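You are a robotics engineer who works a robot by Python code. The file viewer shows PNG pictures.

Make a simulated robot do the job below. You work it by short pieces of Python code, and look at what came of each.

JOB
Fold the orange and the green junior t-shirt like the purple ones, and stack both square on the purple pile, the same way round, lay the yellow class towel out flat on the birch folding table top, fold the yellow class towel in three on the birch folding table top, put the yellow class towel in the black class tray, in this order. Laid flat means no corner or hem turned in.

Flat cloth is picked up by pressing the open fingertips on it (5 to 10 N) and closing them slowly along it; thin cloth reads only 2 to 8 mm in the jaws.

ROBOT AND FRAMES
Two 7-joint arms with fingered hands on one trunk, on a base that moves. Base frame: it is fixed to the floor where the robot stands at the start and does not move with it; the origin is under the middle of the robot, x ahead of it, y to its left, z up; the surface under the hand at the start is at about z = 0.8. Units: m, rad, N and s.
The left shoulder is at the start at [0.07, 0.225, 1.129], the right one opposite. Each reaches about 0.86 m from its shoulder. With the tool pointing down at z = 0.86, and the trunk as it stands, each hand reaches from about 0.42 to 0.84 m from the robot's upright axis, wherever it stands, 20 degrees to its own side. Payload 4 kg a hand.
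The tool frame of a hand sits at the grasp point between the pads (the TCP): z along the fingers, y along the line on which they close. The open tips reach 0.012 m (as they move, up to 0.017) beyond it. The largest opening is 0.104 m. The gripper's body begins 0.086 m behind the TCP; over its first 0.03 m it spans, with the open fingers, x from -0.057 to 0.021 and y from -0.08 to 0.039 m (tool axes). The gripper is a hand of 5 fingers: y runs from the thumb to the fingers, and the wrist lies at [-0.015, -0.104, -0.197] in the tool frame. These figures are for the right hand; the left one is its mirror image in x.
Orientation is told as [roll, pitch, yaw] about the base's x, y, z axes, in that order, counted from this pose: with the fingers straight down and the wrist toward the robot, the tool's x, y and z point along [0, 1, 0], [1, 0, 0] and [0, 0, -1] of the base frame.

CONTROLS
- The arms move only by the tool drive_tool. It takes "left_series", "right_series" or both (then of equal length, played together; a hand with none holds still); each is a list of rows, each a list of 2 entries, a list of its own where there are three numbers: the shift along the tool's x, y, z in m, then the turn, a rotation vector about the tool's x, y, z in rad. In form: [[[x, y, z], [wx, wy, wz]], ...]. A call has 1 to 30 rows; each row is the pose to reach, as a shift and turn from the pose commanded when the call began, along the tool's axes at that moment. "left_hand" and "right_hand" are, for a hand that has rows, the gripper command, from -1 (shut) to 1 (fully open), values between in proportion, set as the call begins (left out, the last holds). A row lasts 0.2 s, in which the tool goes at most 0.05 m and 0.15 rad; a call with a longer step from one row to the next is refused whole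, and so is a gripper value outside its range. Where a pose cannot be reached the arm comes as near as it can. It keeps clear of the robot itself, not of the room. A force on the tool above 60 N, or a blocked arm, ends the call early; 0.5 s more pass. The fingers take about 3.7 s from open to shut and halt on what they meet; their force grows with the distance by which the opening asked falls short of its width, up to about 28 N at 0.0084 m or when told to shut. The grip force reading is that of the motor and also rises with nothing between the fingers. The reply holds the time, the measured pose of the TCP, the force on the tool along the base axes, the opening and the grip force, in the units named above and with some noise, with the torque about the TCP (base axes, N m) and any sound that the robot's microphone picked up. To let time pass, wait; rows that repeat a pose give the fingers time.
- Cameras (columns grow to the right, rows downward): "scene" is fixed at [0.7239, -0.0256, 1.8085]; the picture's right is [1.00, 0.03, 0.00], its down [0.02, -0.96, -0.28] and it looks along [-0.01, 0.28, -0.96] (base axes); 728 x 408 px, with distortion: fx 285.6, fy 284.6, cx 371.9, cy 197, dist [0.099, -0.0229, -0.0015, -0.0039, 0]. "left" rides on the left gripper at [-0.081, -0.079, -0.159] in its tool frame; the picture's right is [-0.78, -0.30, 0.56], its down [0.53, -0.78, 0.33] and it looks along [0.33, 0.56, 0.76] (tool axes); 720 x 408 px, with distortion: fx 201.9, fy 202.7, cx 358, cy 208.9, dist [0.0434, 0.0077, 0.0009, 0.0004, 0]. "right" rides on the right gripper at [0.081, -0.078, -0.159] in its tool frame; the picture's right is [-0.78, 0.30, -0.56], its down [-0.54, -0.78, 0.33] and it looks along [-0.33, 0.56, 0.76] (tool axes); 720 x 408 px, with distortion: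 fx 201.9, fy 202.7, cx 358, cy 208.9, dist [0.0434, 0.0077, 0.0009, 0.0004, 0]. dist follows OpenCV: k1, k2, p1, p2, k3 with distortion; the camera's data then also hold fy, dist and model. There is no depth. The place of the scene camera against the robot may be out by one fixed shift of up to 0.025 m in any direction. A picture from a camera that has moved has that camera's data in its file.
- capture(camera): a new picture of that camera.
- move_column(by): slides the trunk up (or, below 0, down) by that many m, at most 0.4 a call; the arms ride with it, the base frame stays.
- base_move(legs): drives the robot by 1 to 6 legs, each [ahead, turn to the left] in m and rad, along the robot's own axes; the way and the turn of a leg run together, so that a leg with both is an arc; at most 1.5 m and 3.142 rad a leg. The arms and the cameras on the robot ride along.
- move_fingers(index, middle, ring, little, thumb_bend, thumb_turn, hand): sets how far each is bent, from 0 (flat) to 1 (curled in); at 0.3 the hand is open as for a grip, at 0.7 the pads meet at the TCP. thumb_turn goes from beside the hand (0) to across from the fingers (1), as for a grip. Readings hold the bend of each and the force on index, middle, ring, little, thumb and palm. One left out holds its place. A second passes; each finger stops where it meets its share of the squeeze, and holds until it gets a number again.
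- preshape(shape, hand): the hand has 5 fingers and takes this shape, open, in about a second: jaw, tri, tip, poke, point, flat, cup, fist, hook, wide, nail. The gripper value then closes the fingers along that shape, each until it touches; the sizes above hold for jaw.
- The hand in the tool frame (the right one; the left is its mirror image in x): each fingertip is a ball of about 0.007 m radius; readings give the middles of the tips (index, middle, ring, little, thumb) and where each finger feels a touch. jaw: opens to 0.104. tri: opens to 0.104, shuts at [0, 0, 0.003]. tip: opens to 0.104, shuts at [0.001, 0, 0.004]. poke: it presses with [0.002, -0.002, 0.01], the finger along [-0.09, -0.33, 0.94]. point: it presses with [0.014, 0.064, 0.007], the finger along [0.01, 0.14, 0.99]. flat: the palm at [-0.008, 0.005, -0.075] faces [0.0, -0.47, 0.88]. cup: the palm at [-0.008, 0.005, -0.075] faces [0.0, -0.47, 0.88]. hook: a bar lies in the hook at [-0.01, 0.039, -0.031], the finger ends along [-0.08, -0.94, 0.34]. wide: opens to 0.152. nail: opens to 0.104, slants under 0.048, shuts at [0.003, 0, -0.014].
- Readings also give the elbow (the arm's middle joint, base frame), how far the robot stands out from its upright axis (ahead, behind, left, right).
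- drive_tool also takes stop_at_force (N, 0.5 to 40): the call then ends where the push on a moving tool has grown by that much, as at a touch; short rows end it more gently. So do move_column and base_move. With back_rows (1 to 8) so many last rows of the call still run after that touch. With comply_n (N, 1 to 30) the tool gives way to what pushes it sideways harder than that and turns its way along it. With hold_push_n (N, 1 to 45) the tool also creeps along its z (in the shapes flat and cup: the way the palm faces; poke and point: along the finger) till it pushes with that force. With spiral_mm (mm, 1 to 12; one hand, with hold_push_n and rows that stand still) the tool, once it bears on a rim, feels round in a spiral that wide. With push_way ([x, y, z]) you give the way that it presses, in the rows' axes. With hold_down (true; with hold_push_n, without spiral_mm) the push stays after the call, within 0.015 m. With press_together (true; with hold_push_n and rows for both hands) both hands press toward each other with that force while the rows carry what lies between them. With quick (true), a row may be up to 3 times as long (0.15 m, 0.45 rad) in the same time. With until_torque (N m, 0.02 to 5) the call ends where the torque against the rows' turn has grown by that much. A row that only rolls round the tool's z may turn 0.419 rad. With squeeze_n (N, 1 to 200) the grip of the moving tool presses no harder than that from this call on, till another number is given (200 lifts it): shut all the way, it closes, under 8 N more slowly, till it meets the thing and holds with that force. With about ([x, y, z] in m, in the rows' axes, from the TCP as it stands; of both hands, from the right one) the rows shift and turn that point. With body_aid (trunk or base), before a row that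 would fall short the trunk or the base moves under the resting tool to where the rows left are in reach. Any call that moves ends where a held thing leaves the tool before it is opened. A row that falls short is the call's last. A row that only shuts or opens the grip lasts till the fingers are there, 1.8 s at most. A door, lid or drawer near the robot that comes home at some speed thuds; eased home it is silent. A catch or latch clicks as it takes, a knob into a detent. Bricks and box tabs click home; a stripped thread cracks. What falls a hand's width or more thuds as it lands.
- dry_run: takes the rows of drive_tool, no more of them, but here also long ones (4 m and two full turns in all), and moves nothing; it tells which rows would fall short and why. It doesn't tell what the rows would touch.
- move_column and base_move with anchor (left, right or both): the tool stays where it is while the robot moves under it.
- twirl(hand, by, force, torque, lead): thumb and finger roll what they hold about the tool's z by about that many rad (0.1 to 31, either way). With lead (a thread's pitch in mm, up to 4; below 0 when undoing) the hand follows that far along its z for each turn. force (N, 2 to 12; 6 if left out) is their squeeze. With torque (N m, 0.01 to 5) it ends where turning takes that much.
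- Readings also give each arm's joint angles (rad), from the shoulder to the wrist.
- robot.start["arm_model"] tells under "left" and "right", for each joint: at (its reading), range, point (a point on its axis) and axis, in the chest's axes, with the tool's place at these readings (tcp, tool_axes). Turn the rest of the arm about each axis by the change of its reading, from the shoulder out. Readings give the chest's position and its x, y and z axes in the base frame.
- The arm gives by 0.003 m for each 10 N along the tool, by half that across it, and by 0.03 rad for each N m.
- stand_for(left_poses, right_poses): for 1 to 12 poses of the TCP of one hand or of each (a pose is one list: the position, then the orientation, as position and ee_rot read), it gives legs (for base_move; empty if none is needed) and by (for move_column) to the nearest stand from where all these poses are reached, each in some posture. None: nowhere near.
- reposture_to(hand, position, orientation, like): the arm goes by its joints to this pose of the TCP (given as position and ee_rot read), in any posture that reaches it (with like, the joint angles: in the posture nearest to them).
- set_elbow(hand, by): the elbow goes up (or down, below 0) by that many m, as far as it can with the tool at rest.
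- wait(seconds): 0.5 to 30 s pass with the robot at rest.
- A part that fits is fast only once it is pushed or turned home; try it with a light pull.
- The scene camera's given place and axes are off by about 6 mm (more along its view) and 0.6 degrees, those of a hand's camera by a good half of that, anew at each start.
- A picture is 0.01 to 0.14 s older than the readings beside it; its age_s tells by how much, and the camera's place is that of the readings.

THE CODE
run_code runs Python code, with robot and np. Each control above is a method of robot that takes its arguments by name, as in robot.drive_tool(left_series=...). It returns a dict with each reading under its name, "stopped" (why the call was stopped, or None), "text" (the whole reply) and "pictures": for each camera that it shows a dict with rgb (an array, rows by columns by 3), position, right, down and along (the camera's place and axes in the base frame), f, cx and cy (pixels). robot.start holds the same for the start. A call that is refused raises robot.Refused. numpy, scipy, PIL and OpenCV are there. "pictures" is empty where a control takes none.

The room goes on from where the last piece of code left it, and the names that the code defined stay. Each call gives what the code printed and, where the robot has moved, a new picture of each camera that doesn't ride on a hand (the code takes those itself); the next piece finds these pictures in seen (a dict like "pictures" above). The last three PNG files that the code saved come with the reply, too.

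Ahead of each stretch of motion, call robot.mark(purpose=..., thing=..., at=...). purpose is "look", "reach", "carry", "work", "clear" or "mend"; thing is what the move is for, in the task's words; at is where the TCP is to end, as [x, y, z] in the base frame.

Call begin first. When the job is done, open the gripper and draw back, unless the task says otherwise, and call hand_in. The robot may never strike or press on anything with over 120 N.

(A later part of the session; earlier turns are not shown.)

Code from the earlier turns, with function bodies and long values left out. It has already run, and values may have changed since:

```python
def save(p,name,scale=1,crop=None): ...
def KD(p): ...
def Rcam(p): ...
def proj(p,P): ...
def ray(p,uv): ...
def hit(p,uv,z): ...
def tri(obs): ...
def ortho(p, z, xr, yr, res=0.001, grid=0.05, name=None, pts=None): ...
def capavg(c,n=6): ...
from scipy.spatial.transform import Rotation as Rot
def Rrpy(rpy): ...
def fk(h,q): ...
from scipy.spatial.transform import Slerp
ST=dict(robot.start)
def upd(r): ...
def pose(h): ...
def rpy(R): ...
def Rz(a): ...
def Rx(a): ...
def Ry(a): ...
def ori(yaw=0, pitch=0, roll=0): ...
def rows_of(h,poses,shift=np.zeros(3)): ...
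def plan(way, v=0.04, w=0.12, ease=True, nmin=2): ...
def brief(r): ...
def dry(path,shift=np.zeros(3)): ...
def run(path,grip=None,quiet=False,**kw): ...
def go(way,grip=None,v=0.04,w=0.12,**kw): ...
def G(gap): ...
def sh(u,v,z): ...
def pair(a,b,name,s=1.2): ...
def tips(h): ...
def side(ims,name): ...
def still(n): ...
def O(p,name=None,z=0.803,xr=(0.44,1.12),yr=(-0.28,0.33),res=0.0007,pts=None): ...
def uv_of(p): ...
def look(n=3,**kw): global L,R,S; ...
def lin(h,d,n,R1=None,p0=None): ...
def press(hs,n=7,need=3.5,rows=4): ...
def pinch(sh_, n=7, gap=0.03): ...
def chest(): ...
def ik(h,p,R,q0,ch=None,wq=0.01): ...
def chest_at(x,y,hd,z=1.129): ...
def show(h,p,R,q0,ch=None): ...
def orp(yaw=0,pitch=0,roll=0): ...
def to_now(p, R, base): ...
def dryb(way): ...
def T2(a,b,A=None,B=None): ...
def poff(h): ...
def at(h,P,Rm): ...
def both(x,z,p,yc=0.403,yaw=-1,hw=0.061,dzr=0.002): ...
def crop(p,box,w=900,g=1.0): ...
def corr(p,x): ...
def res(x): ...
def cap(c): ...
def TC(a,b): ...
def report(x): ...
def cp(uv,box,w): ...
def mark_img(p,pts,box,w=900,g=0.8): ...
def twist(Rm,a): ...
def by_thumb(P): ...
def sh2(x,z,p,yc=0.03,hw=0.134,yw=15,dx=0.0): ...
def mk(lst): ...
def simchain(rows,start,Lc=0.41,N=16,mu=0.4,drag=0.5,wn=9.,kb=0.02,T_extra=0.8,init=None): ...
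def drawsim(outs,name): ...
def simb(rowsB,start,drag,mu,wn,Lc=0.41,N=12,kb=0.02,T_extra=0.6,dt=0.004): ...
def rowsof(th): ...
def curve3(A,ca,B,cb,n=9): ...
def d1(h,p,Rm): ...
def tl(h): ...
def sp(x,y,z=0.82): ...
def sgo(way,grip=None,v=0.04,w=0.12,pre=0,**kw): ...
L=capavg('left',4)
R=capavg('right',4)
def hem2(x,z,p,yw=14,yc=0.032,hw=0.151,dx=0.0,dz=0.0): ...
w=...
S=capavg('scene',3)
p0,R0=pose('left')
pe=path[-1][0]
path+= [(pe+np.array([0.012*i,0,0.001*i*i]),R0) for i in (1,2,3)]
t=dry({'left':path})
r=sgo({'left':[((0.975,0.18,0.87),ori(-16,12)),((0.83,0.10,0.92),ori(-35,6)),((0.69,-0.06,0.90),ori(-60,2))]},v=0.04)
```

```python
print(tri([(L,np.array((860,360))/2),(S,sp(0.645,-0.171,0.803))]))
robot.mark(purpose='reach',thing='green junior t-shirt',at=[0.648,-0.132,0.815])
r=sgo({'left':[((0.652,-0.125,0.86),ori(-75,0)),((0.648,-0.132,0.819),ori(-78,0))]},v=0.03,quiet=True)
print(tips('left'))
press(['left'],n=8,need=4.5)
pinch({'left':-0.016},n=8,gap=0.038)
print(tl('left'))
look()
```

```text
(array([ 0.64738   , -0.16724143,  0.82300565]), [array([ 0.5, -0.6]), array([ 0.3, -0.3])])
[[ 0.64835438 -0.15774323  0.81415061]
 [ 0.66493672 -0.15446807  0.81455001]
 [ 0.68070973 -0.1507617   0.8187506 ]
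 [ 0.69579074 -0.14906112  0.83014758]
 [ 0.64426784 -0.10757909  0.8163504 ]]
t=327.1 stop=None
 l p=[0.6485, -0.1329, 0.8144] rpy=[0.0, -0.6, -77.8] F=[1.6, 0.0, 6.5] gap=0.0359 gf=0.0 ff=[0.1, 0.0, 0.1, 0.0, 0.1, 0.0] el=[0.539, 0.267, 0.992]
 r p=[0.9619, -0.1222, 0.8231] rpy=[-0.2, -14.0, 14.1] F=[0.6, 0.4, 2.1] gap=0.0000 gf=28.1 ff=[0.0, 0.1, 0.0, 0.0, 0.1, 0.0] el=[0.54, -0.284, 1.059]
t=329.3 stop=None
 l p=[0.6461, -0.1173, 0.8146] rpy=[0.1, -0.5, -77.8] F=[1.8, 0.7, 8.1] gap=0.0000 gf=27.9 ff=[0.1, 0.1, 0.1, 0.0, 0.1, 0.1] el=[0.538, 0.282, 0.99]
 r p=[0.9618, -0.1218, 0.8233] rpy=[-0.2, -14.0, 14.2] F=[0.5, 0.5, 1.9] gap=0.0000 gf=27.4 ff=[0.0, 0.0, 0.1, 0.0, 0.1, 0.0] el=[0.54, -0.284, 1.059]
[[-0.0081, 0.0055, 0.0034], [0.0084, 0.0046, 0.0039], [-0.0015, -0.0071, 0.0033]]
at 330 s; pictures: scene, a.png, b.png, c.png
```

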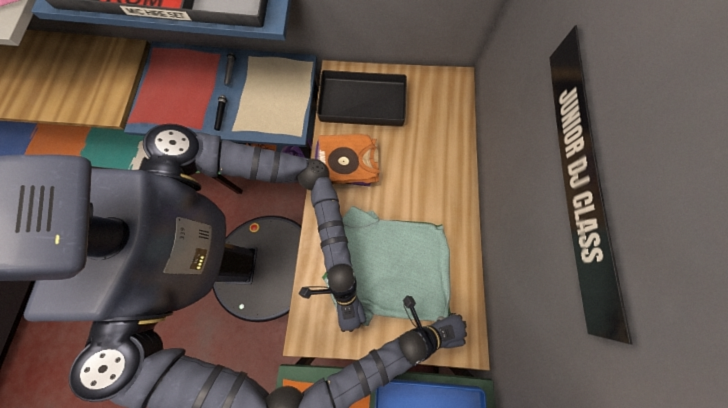

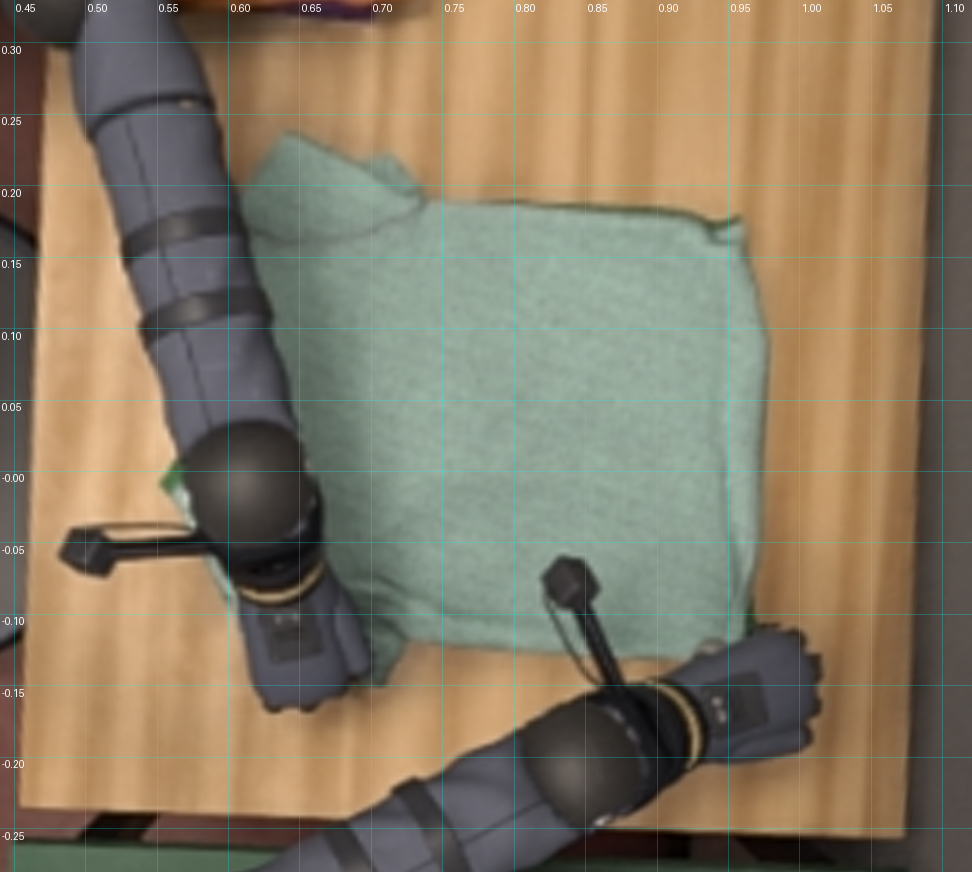

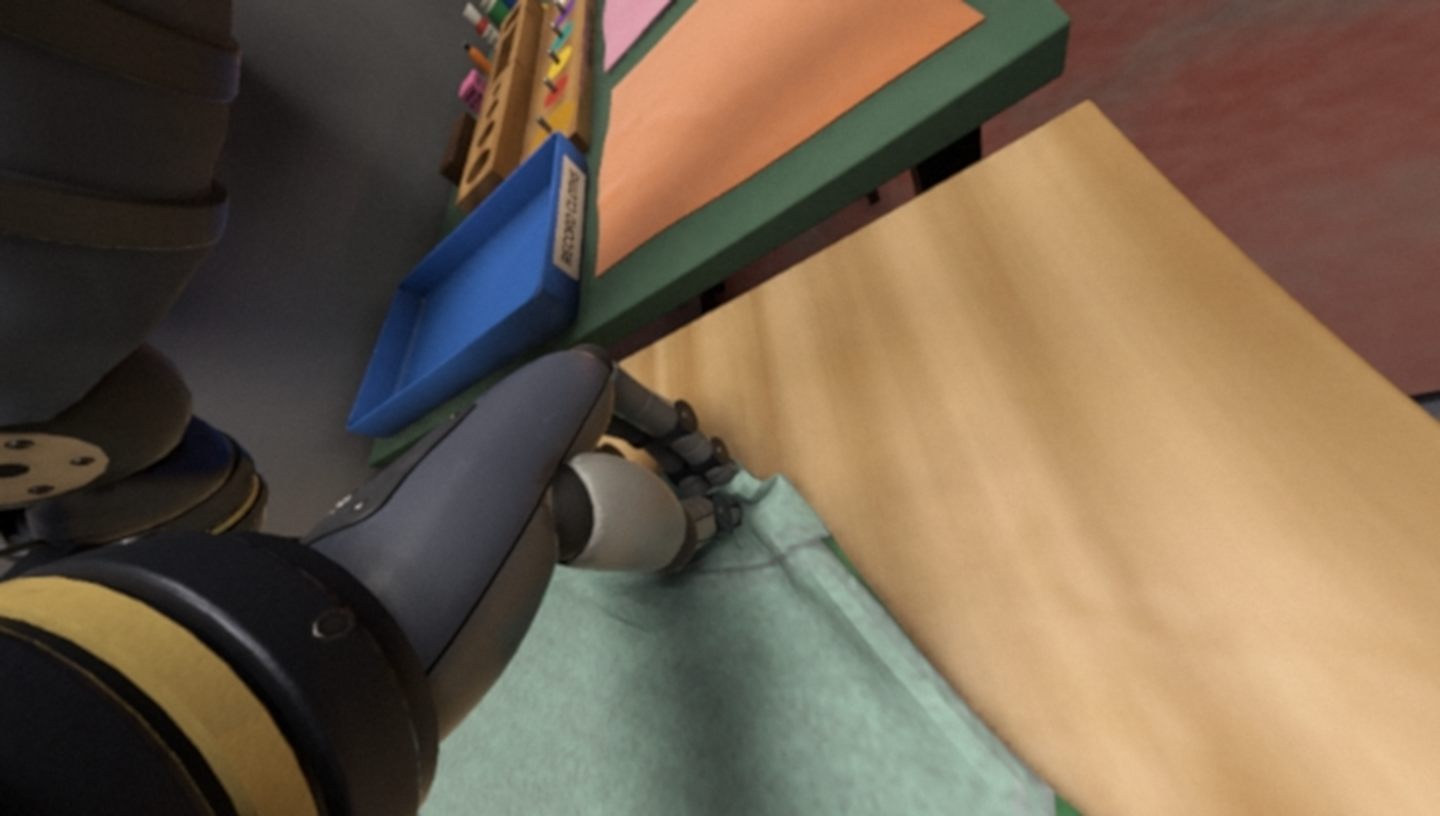

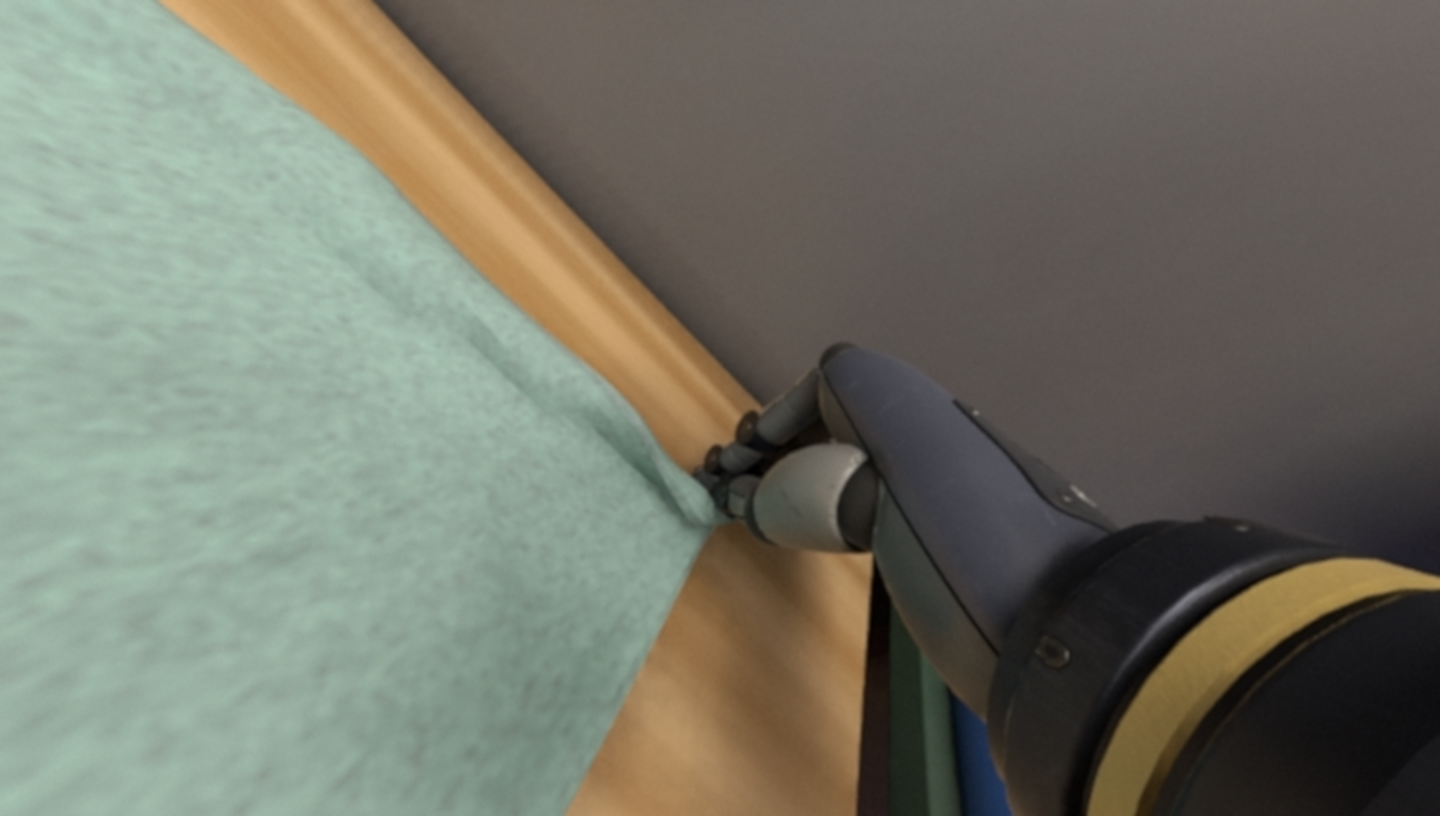

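```python
def arc(h,p1,peak,R1=None,n=10):
    p0,R0=pose(h);p1=np.array(p1,float);R1=R0 if R1 is None else R1
    s_=Slerp([0,1],Rot.from_matrix(np.array([R0,R1])));out=[]
    for i in range(1,n+1):
        t=i/n;t=t*0.6+0.4*(0.5-0.5*np.cos(np.pi*t));s=0.5-0.5*np.cos(np.pi*t)
        p=p0+(p1-p0)*s;p[2]+=(peak-(p0[2]+p1[2])/2)*np.sin(np.pi*t)
        out.append((p,s_(t).as_matrix()))
    return out
path={'left':arc('left',(0.649,-0.002,0.833),0.868,ori(-80,0),11),'right':arc('right',(0.968,-0.007,0.828),0.866,ori(16,17),11)}
t=dry(path);print(t)
assert t.startswith('every')
robot.mark(purpose='work',thing='green junior t-shirt',at=[0.649,-0.002,0.833])
r=run(path)
look()
```

```text
every row is in reach
left fingertips at the last pose, as now bent (base frame): [[0.642, -0.009, 0.825], [0.657, -0.005, 0.825], [0.675, 0.003, 0.828], [0.691, 0.004, 0.841], [0.646, 0.005, 0.826]]
right fingertips at the last pose, as now bent (base frame): [[0.972, 0.002, 0.824], [0.979, -0.018, 0.825], [0.976, -0.034, 0.828], [0.978, -0.048, 0.839], [0.972, -0.009, 0.826]]
t=332.2 stop=None
 l p=[0.6493, -0.0012, 0.8288] rpy=[-0.2, 0.2, -80.3] F=[1.6, 0.7, 0.6] gap=0.0000 gf=27.9 ff=[0.0, 0.1, 0.0, 0.0, 0.1, 0.1] el=[0.5201, 0.385, 0.992]
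 r p=[0.9688, -0.0074, 0.8274] rpy=[0.1, -16.8, 15.7] F=[-1.5, 1.9, 2.4] gap=0.0000 gf=28.2 ff=[0.0, 0.0, 0.0, 0.0, 0.0, 0.1] el=[0.557, -0.213, 1.055]
at 332 s; pictures: scene, a.png, b.png, c.png
```

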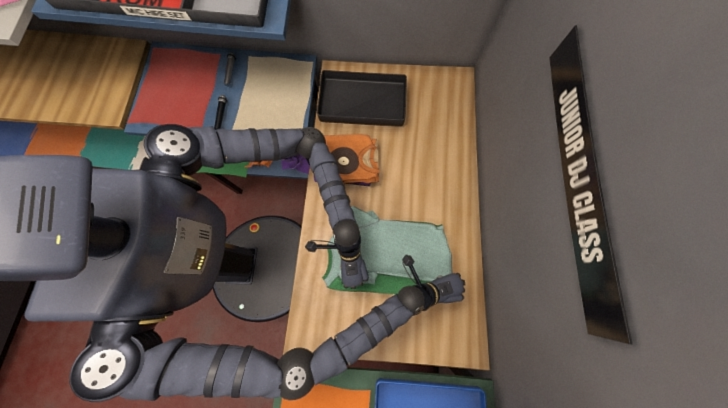

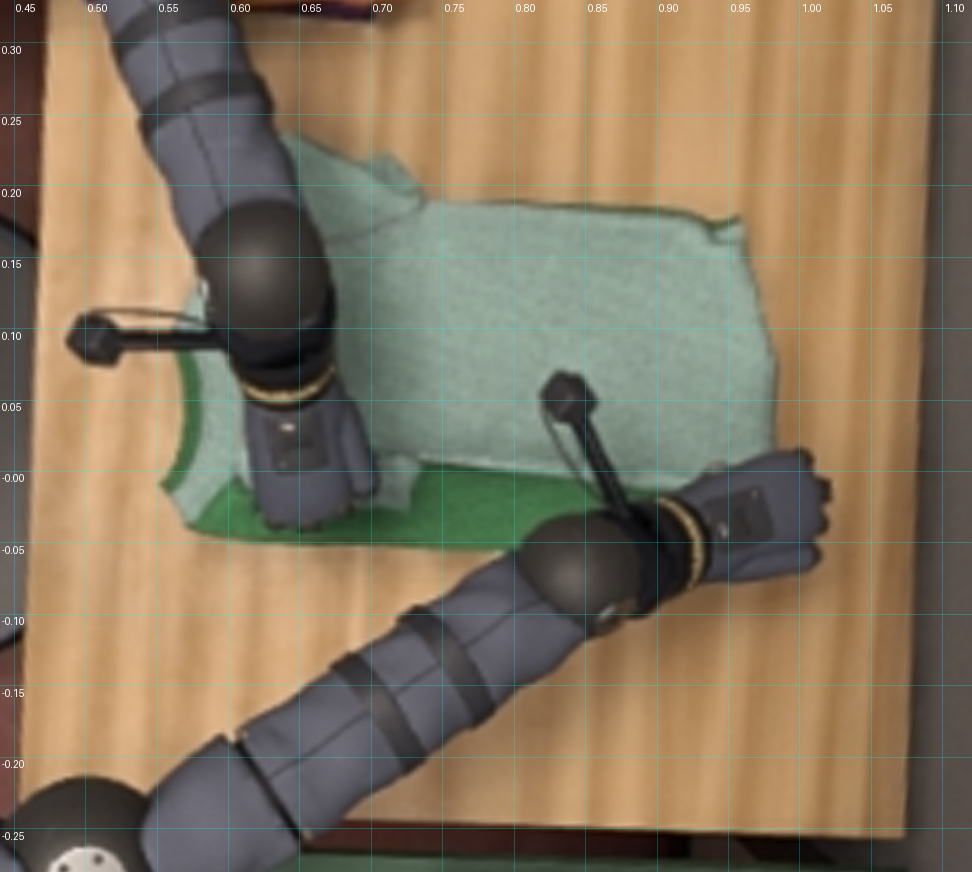

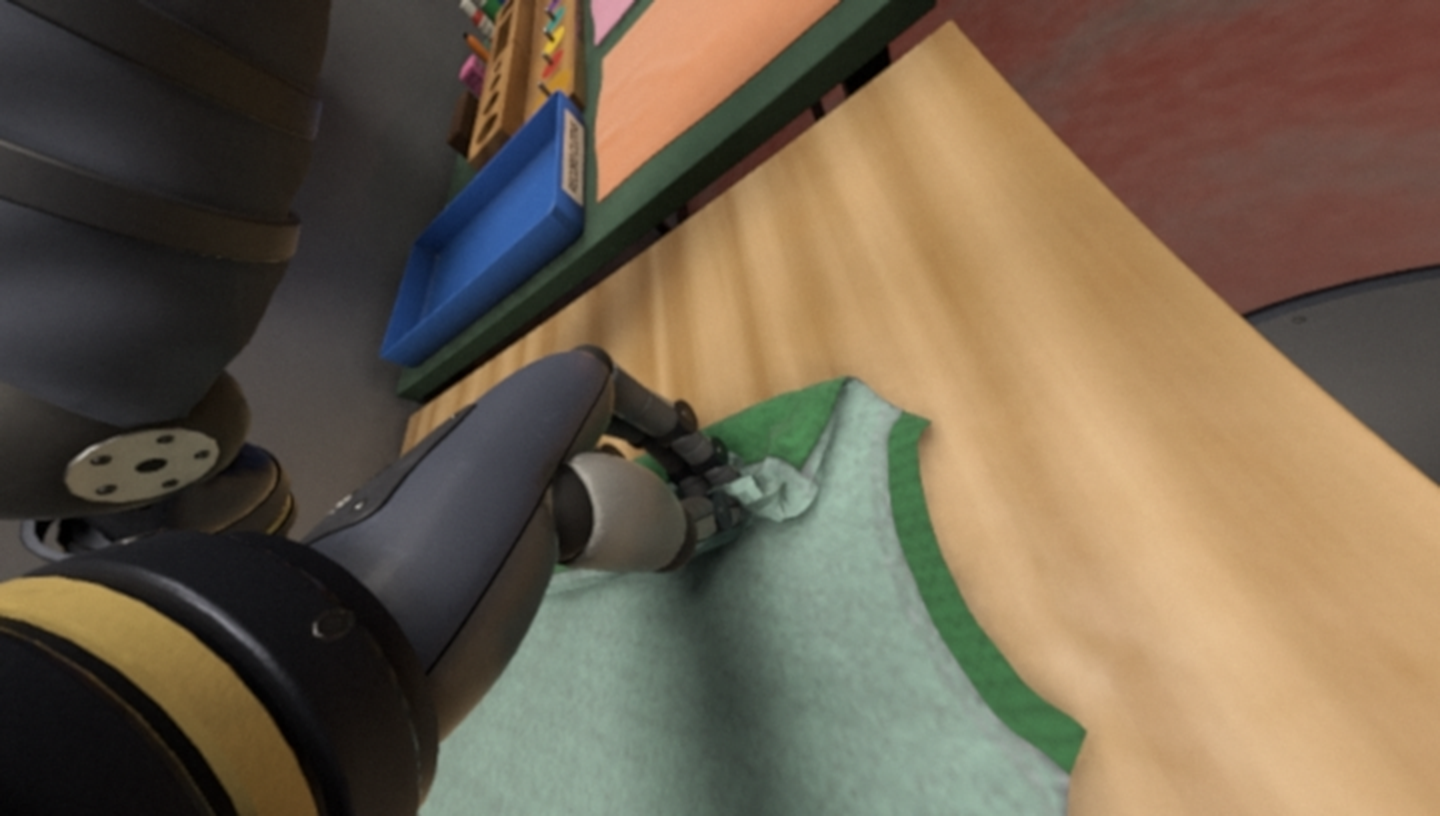

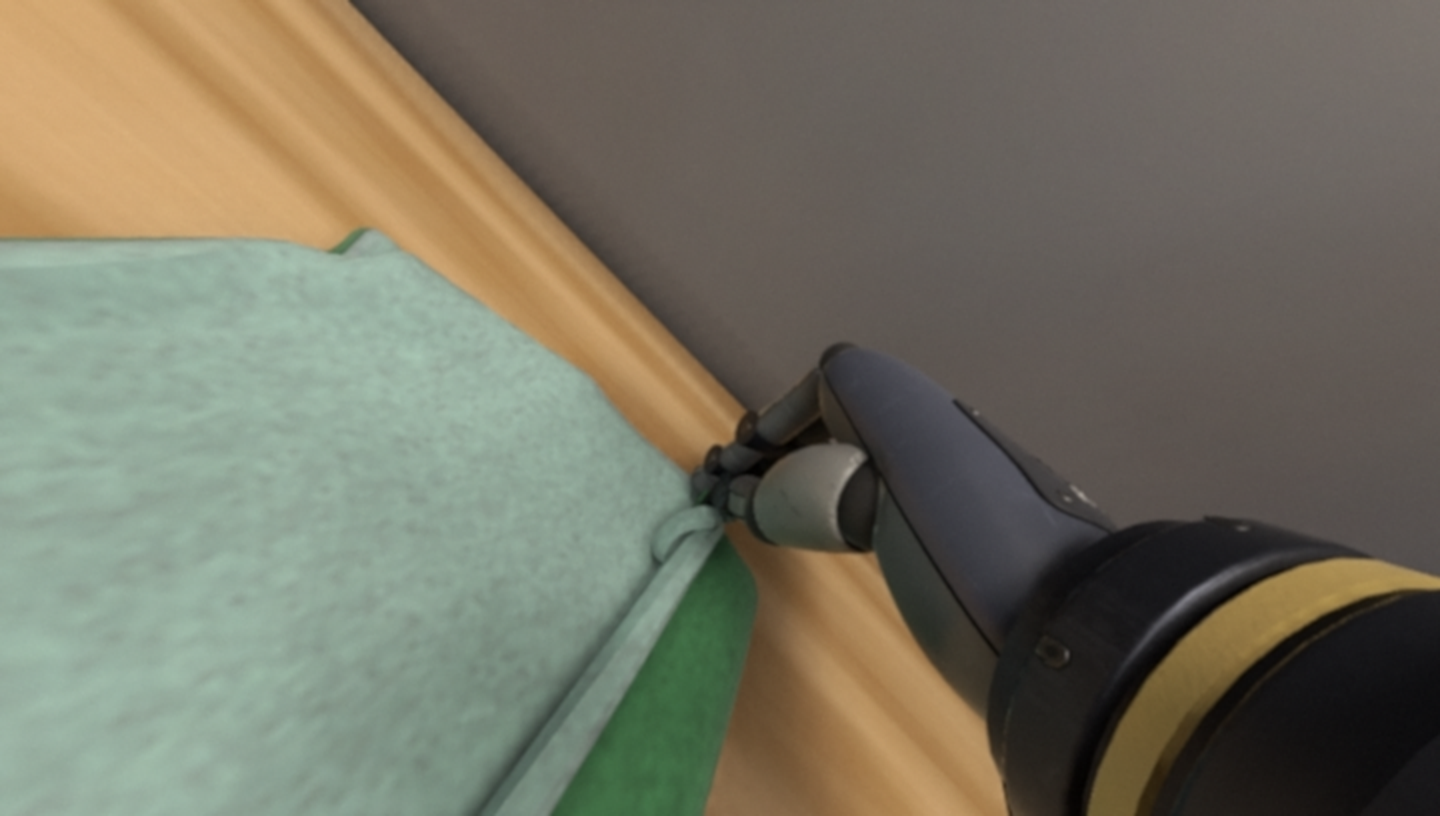

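```python
robot.mark(purpose='clear',thing='green junior t-shirt',at=[0.655,0.11,0.87])
pl,Rl=pose('left');pr,Rr=pose('right')
PL=lin('left',[0,0.012,-0.002],6,ori(-82,5))
PR=lin('right',[0.010,0.002,0],6)
q=PL[-1][0];qr=PR[-1][0]
PL+=[(q+np.array([0.001*i,0.0145*i,0.0]),ori(-82,6)) for i in range(1,7)]
PR+=[(qr+np.array(d),ori(16,17+i)) for i,d in enumerate([(0.006,0.001,0.002),(0.012,0.002,0.007),(0.016,0.003,0.018),(0.014,0.004,0.035),(0.005,0.005,0.055),(-0.01,0.006,0.07)])]
q=PL[-1][0];qr=PR[-1][0]
PL+=[(q+np.array(d),ori(-80+4*i,6)) for i,d in enumerate([(0.002,0.014,0.008),(0.008,0.028,0.028),(0.02,0.042,0.055),(0.035,0.052,0.075)])]
PR+=[(qr+np.array(d),ori(17,20-2*i)) for i,d in enumerate([(-0.02,-0.005,0.012),(-0.04,-0.015,0.02),(-0.06,-0.03,0.025),(-0.07,-0.04,0.027)])]
path={'left':PL,'right':PR};t=dry(path);print(t.split('\n')[0]);assert t.startswith('every')
r=run(path,{'left':G(0.036),'right':G(0.036)})
look()
```

```text
every row is in reach
t=336.0 stop=None
 l p=[0.6892, 0.1492, 0.9019] rpy=[0.0, -5.9, -68.0] F=[0.0, 0.6, 1.4] gap=0.0372 gf=0.0 ff=[0.0, 0.0, 0.0, 0.0, 0.0, 0.0] el=[0.461, 0.504, 1.031]
 r p=[0.8985, -0.04, 0.9239] rpy=[-0.1, -14.1, 17.0] F=[0.6, 1.5, 0.9] gap=0.0369 gf=0.1 ff=[0.0, 0.1, 0.0, 0.0, 0.1, 0.0] el=[0.536, -0.312, 1.117]
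at 336 s; pictures: scene, a.png, b.png, c.png
```

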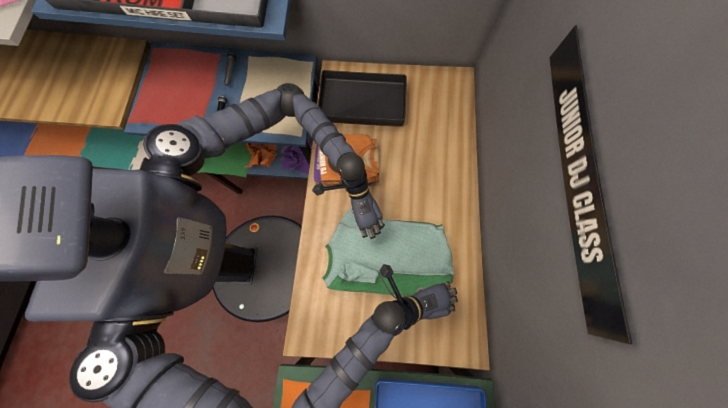

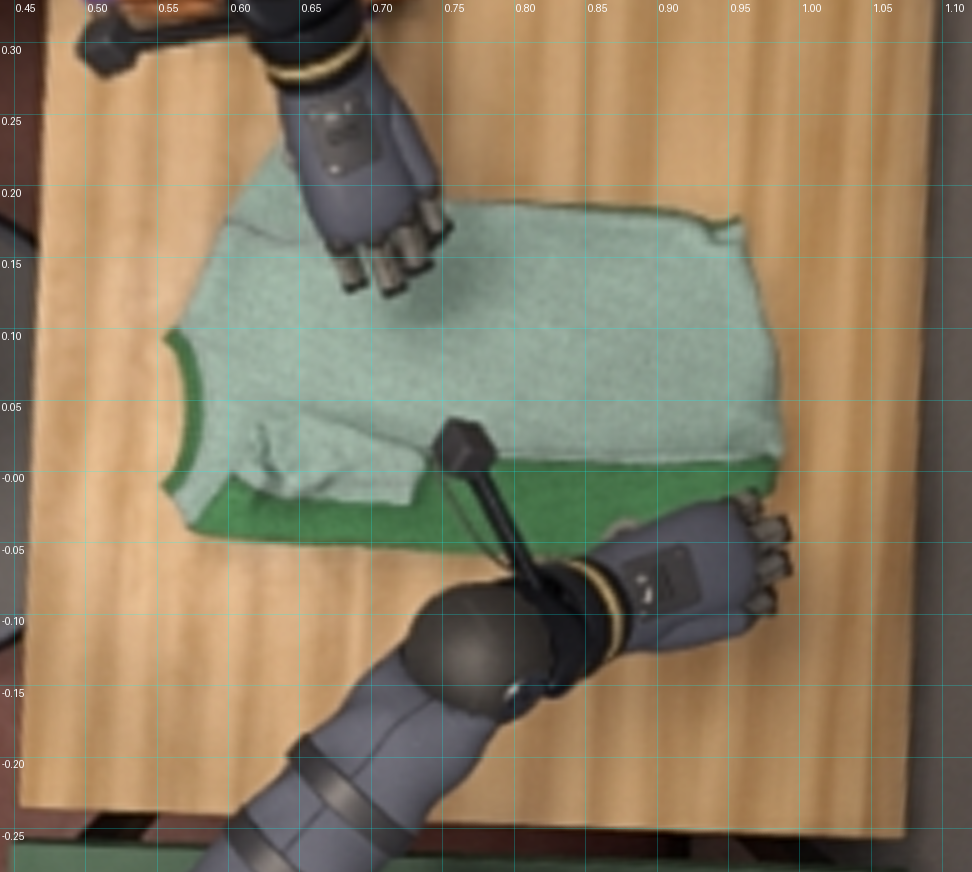

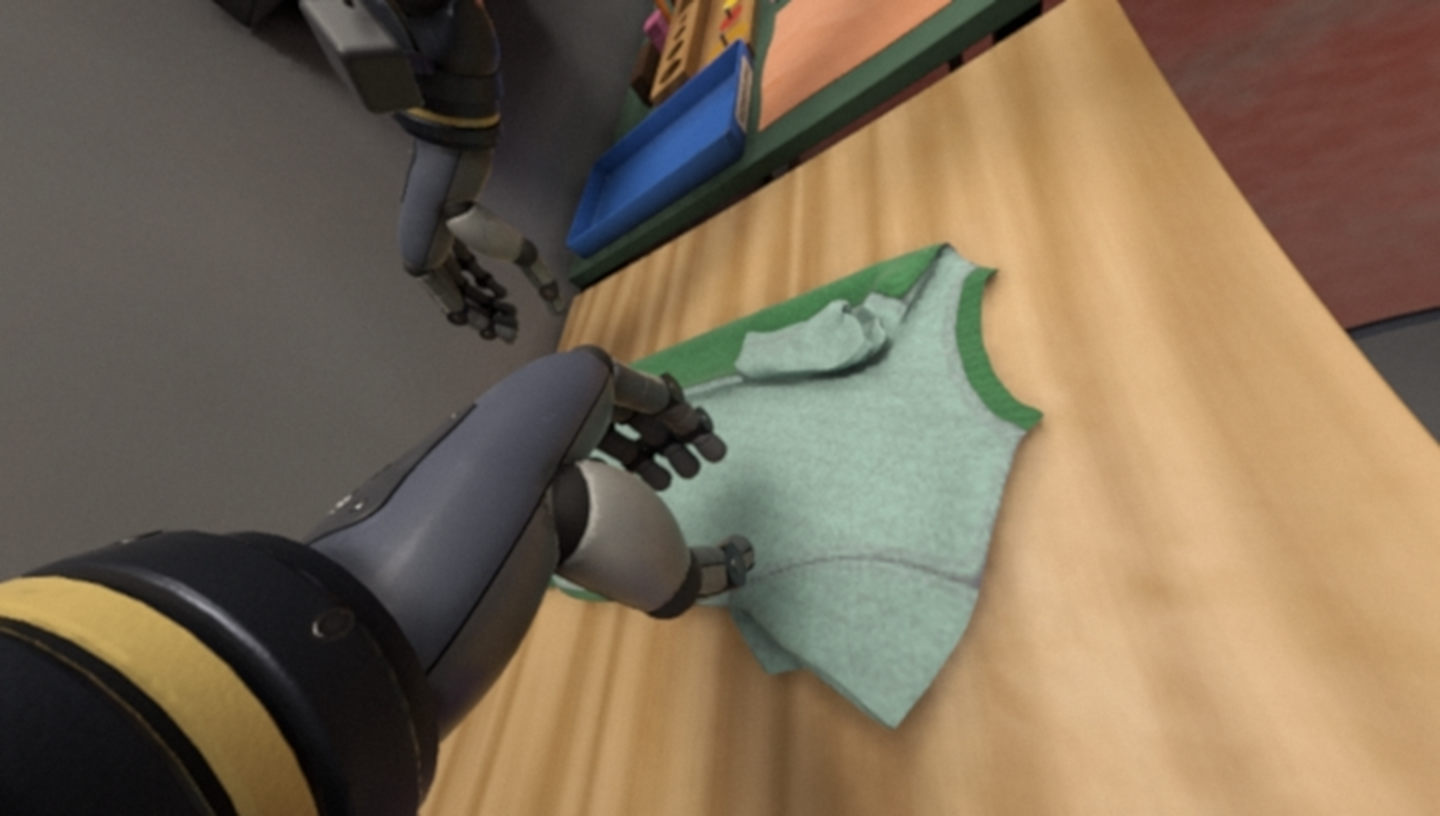

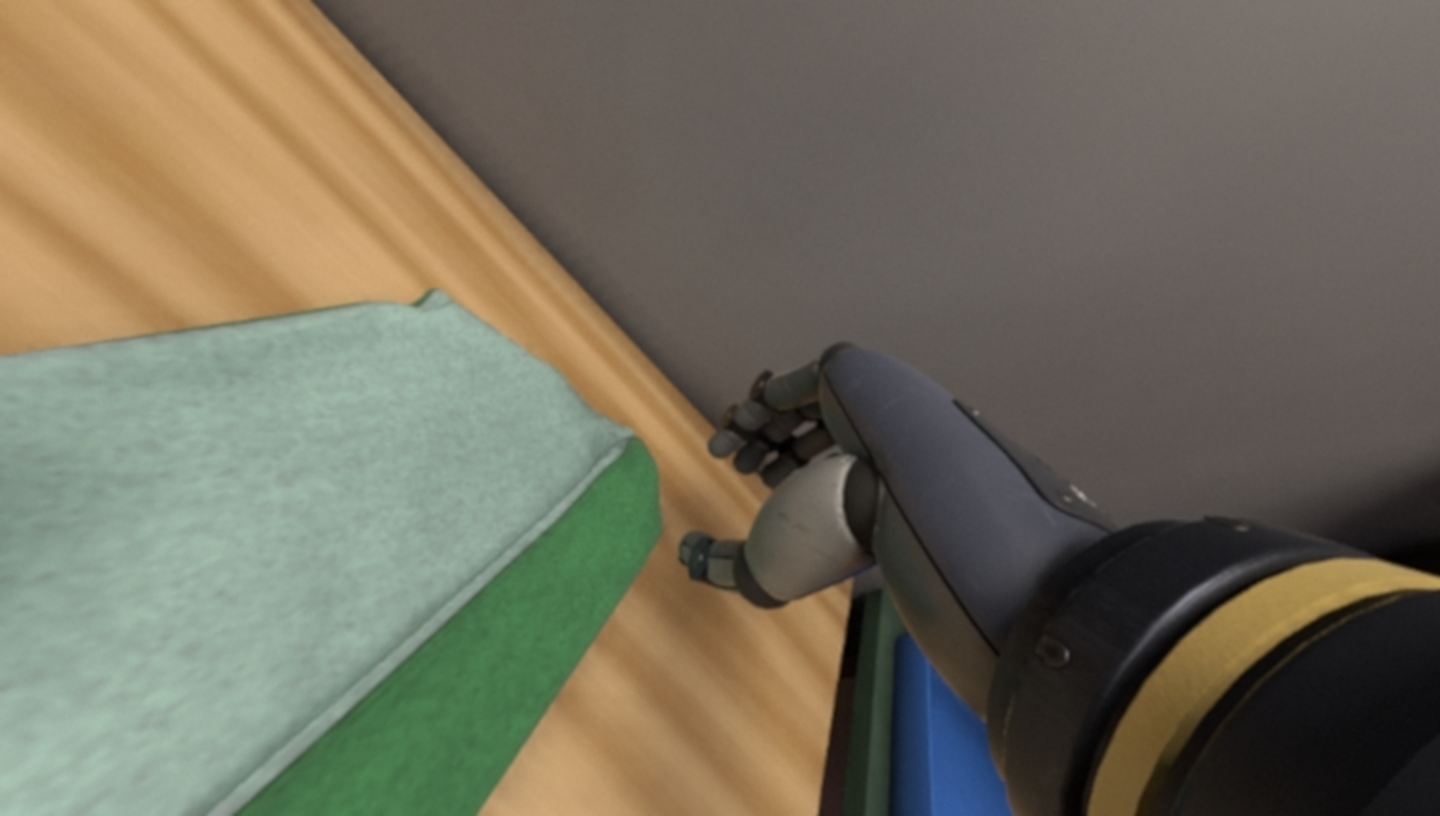

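```python
O(R,'a.png',0.808,(0.85,1.02),(-0.09,0.22),0.0003)
print(tri([(L,np.array((897,728))/2),(S,sp(0.641,0.237,0.803))]))
for yaw,roll in ((-65,8),(-65,14),(-55,8),(-75,16),(-55,4)):
    print(yaw,roll,d1('left',(0.928,0.153,0.813),ori(yaw,0,roll)),'|',d1('left',(0.93,0.07,0.826),ori(yaw,0,roll+8)))
print(d1('right',(0.648,0.2,0.815),ori(78,0)))
```

```text
(array([0.64275381, 0.23168917, 0.82360093]), [array([-0.,  0.]), array([ 0., -0.])])
-65 8 w 1 (row 1: the arm is stretched; short by 0.006 m and 0.0 rad; the last pose is in reach with the trunk moved by -0.05 m; with body_aid the | ok
-65 14 ok | ok
-55 8 ok | ok
-75 16 ok | ok
-55 4 ok | ok
ow 1 (row 1: the arm would meet the other arm; short by 0.03 m and 0.087 rad; the last pose is in reach with the trunk moved by -0.05 m; wit
at 336 s; pictures: scene, a.png
```

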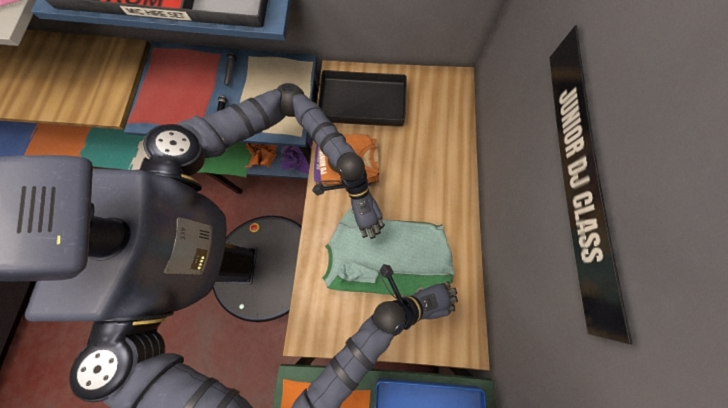

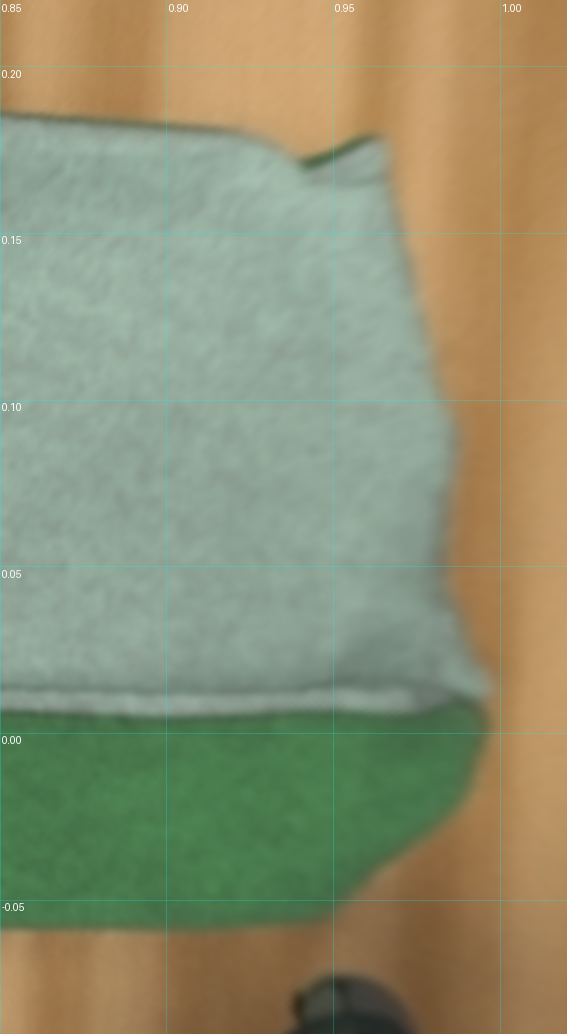

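```python
robot.mark(purpose='reach',thing='green junior t-shirt',at=[0.931,0.166,0.813])
w={'left':[((0.80,0.20,0.915),ori(-40,8)),((0.90,0.175,0.885),ori(-18,4)),((0.929,0.166,0.845),ori(-10,1)),((0.931,0.165,0.817),ori(-10,1))],
   'right':[((0.78,-0.04,0.925),ori(35,8)),((0.68,0.08,0.91),ori(60,3)),((0.65,0.185,0.865),ori(76,0)),((0.647,0.197,0.819),ori(78,0))]}
r=sgo(w,v=0.04)
print(tips('left'),tips('right'))
press(['left','right'],n=8,need=4.5)
pinch({'left':0.0,'right':-0.016},n=8,gap=0.038)
print(tl('left'),tl('right'))
look()
```

```text
t=339.5 stop=None
 l p=[0.931, 0.1662, 0.8185] rpy=[0.0, -1.0, -9.8] F=[0.0, 0.0, -1.3] gap=0.0372 gf=0.2 ff=[0.0, 0.0, 0.0, 0.0, 0.0, 0.1] el=[0.548, 0.335, 1.03]
 r p=[0.6466, 0.1975, 0.8209] rpy=[-0.1, -0.1, 78.3] F=[-0.3, 0.0, 0.7] gap=0.0369 gf=0.1 ff=[0.0, 0.0, 0.0, 0.0, 0.0, 0.0] el=[0.562, -0.203, 1.075]
[[0.95522295 0.15562378 0.8146358 ]
 [0.95703223 0.17317183 0.81481537]
 [0.96141035 0.18834816 0.81884539]
 [0.9651177  0.20394477 0.83066409]
 [0.90540442 0.17051853 0.81575835]] [[0.6453044  0.22330481 0.81663702]
 [0.66280899 0.21907324 0.81727181]
 [0.67860958 0.21651396 0.8215052 ]
 [0.69306705 0.21493336 0.83243695]
 [0.64088556 0.17080985 0.81804501]]
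t=340.9 stop=None
 l p=[0.9315, 0.1657, 0.8139] rpy=[-0.1, -1.5, -9.8] F=[0.3, 1.6, 8.4] gap=0.0351 gf=0.0 ff=[0.0, 0.0, 0.0, 0.0, 0.1, 0.0] el=[0.548, 0.333, 1.027]
 r p=[0.6457, 0.1978, 0.8142] rpy=[-0.2, -0.3, 78.2] F=[-1.3, 0.8, 4.9] gap=0.0361 gf=0.1 ff=[0.0, 0.0, 0.0, 0.0, 0.1, 0.0] el=[0.561, -0.203, 1.07]
t=343.2 stop=None
 l p=[0.9311, 0.1645, 0.814] rpy=[-0.2, -1.4, -9.8] F=[0.4, 1.3, 7.4] gap=0.0000 gf=28.3 ff=[0.0, 0.1, 0.1, 0.0, 0.0, 0.0] el=[0.548, 0.333, 1.027]
 r p=[0.6422, 0.1823, 0.8146] rpy=[-0.4, -0.3, 78.3] F=[-0.7, 1.0, 8.4] gap=0.0000 gf=28.2 ff=[0.1, 0.0, 0.0, 0.1, 0.1, 0.0] el=[0.559, -0.219, 1.07]
[[-0.0071, 0.0034, 0.004], [0.012, 0.003, 0.0036], [0.0009, -0.0117, 0.0037]] [[0.0057, 0.0069, 0.0054], [-0.0104, 0.006, 0.0035], [0.0003, -0.0093, 0.0038]]
at 344 s; pictures: scene, a.png, b.png, c.png
```

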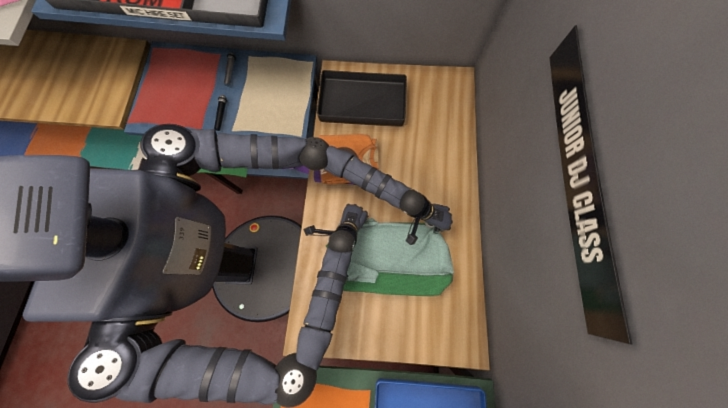

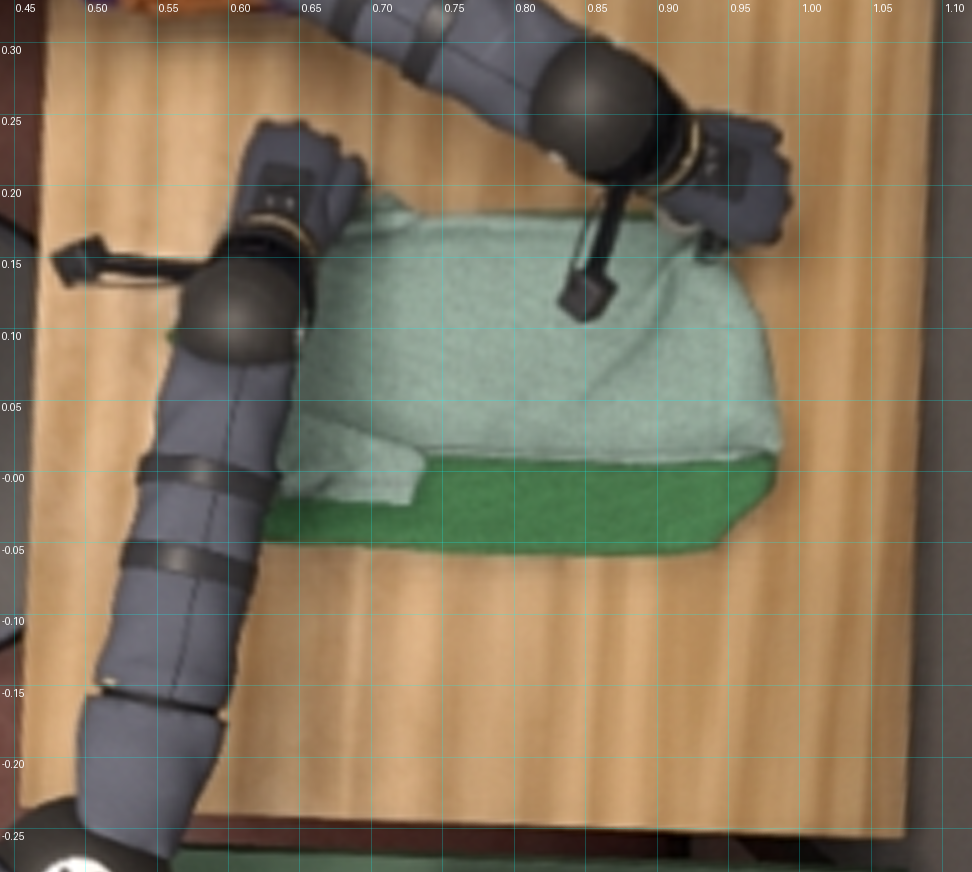

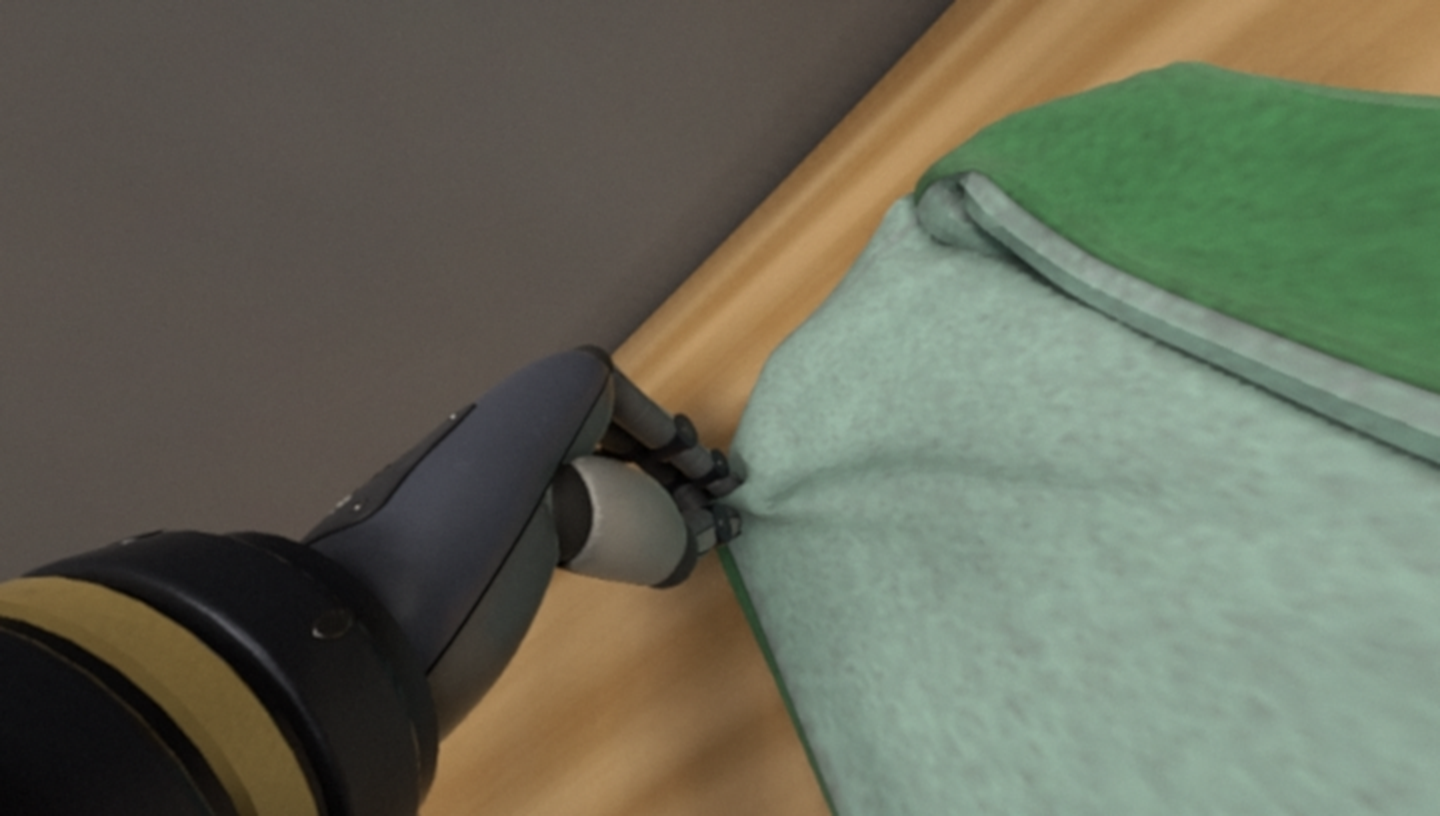

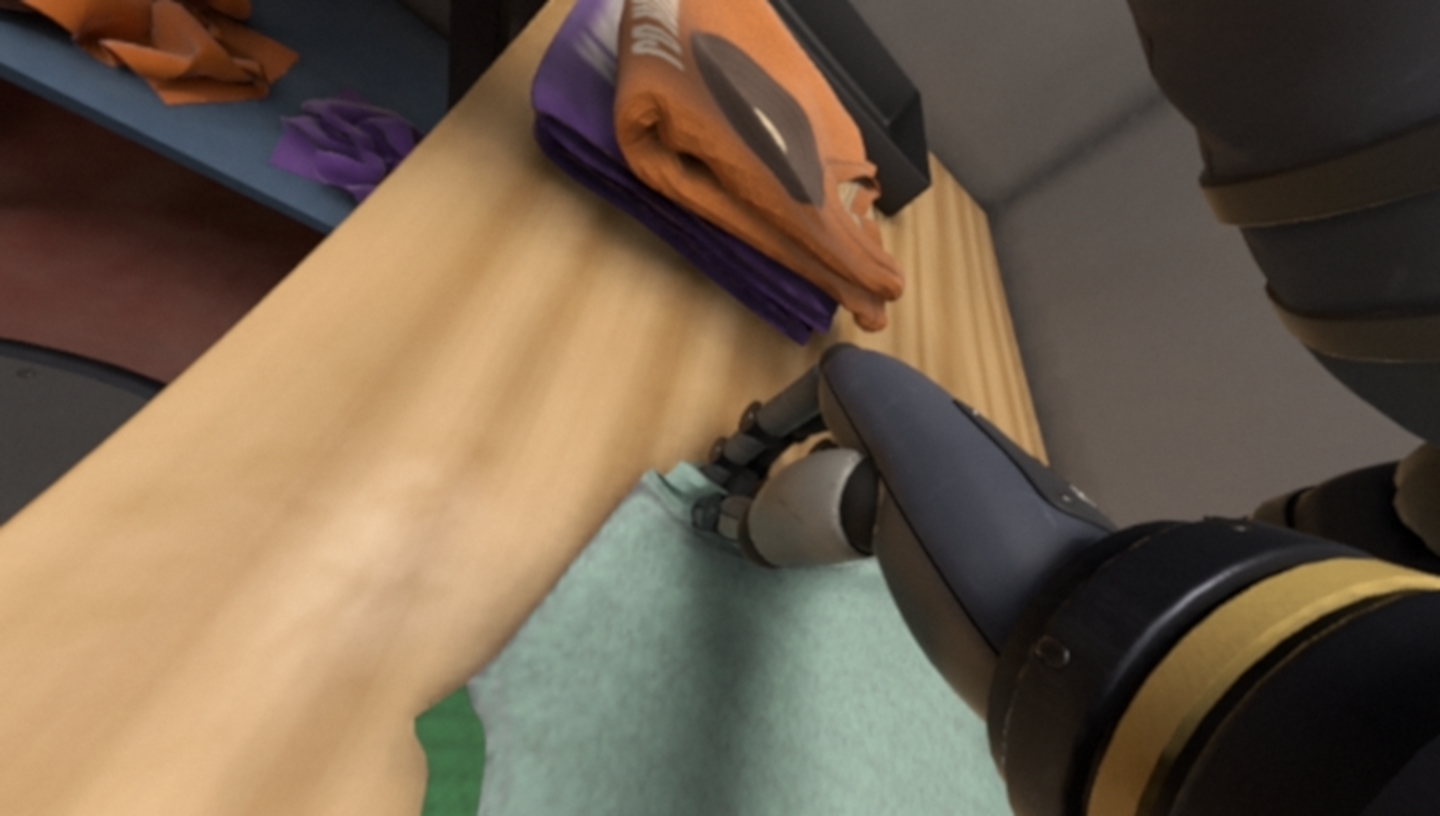

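```python
Rside=R
path={'right':arc('right',(0.64,0.092,0.831),0.862,ori(80,0),10),'left':arc('left',(0.936,0.095,0.828),0.854,ori(-10,4,8),10)}
t=dry(path);print(t.split('\n')[0])
assert t.startswith('every')
robot.mark(purpose='work',thing='green junior t-shirt',at=[0.64,0.092,0.831])
r=run(path)
look()
```

```text
every row is in reach
t=346.0 stop=None
 l p=[0.9353, 0.0963, 0.8215] rpy=[8.3, -3.8, -10.2] F=[-2.4, 0.5, 1.3] gap=0.0000 gf=27.9 ff=[0.0, 0.0, 0.0, 0.0, 0.0, 0.1] el=[0.555, 0.268, 1.038]
 r p=[0.6407, 0.0915, 0.8275] rpy=[0.2, 0.1, 79.7] F=[2.0, 1.5, 2.6] gap=0.0000 gf=27.9 ff=[0.0, 0.0, 0.0, 0.1, 0.0, 0.0] el=[0.537, -0.302, 1.08]
at 346 s; pictures: scene, a.png, b.png, c.png
```

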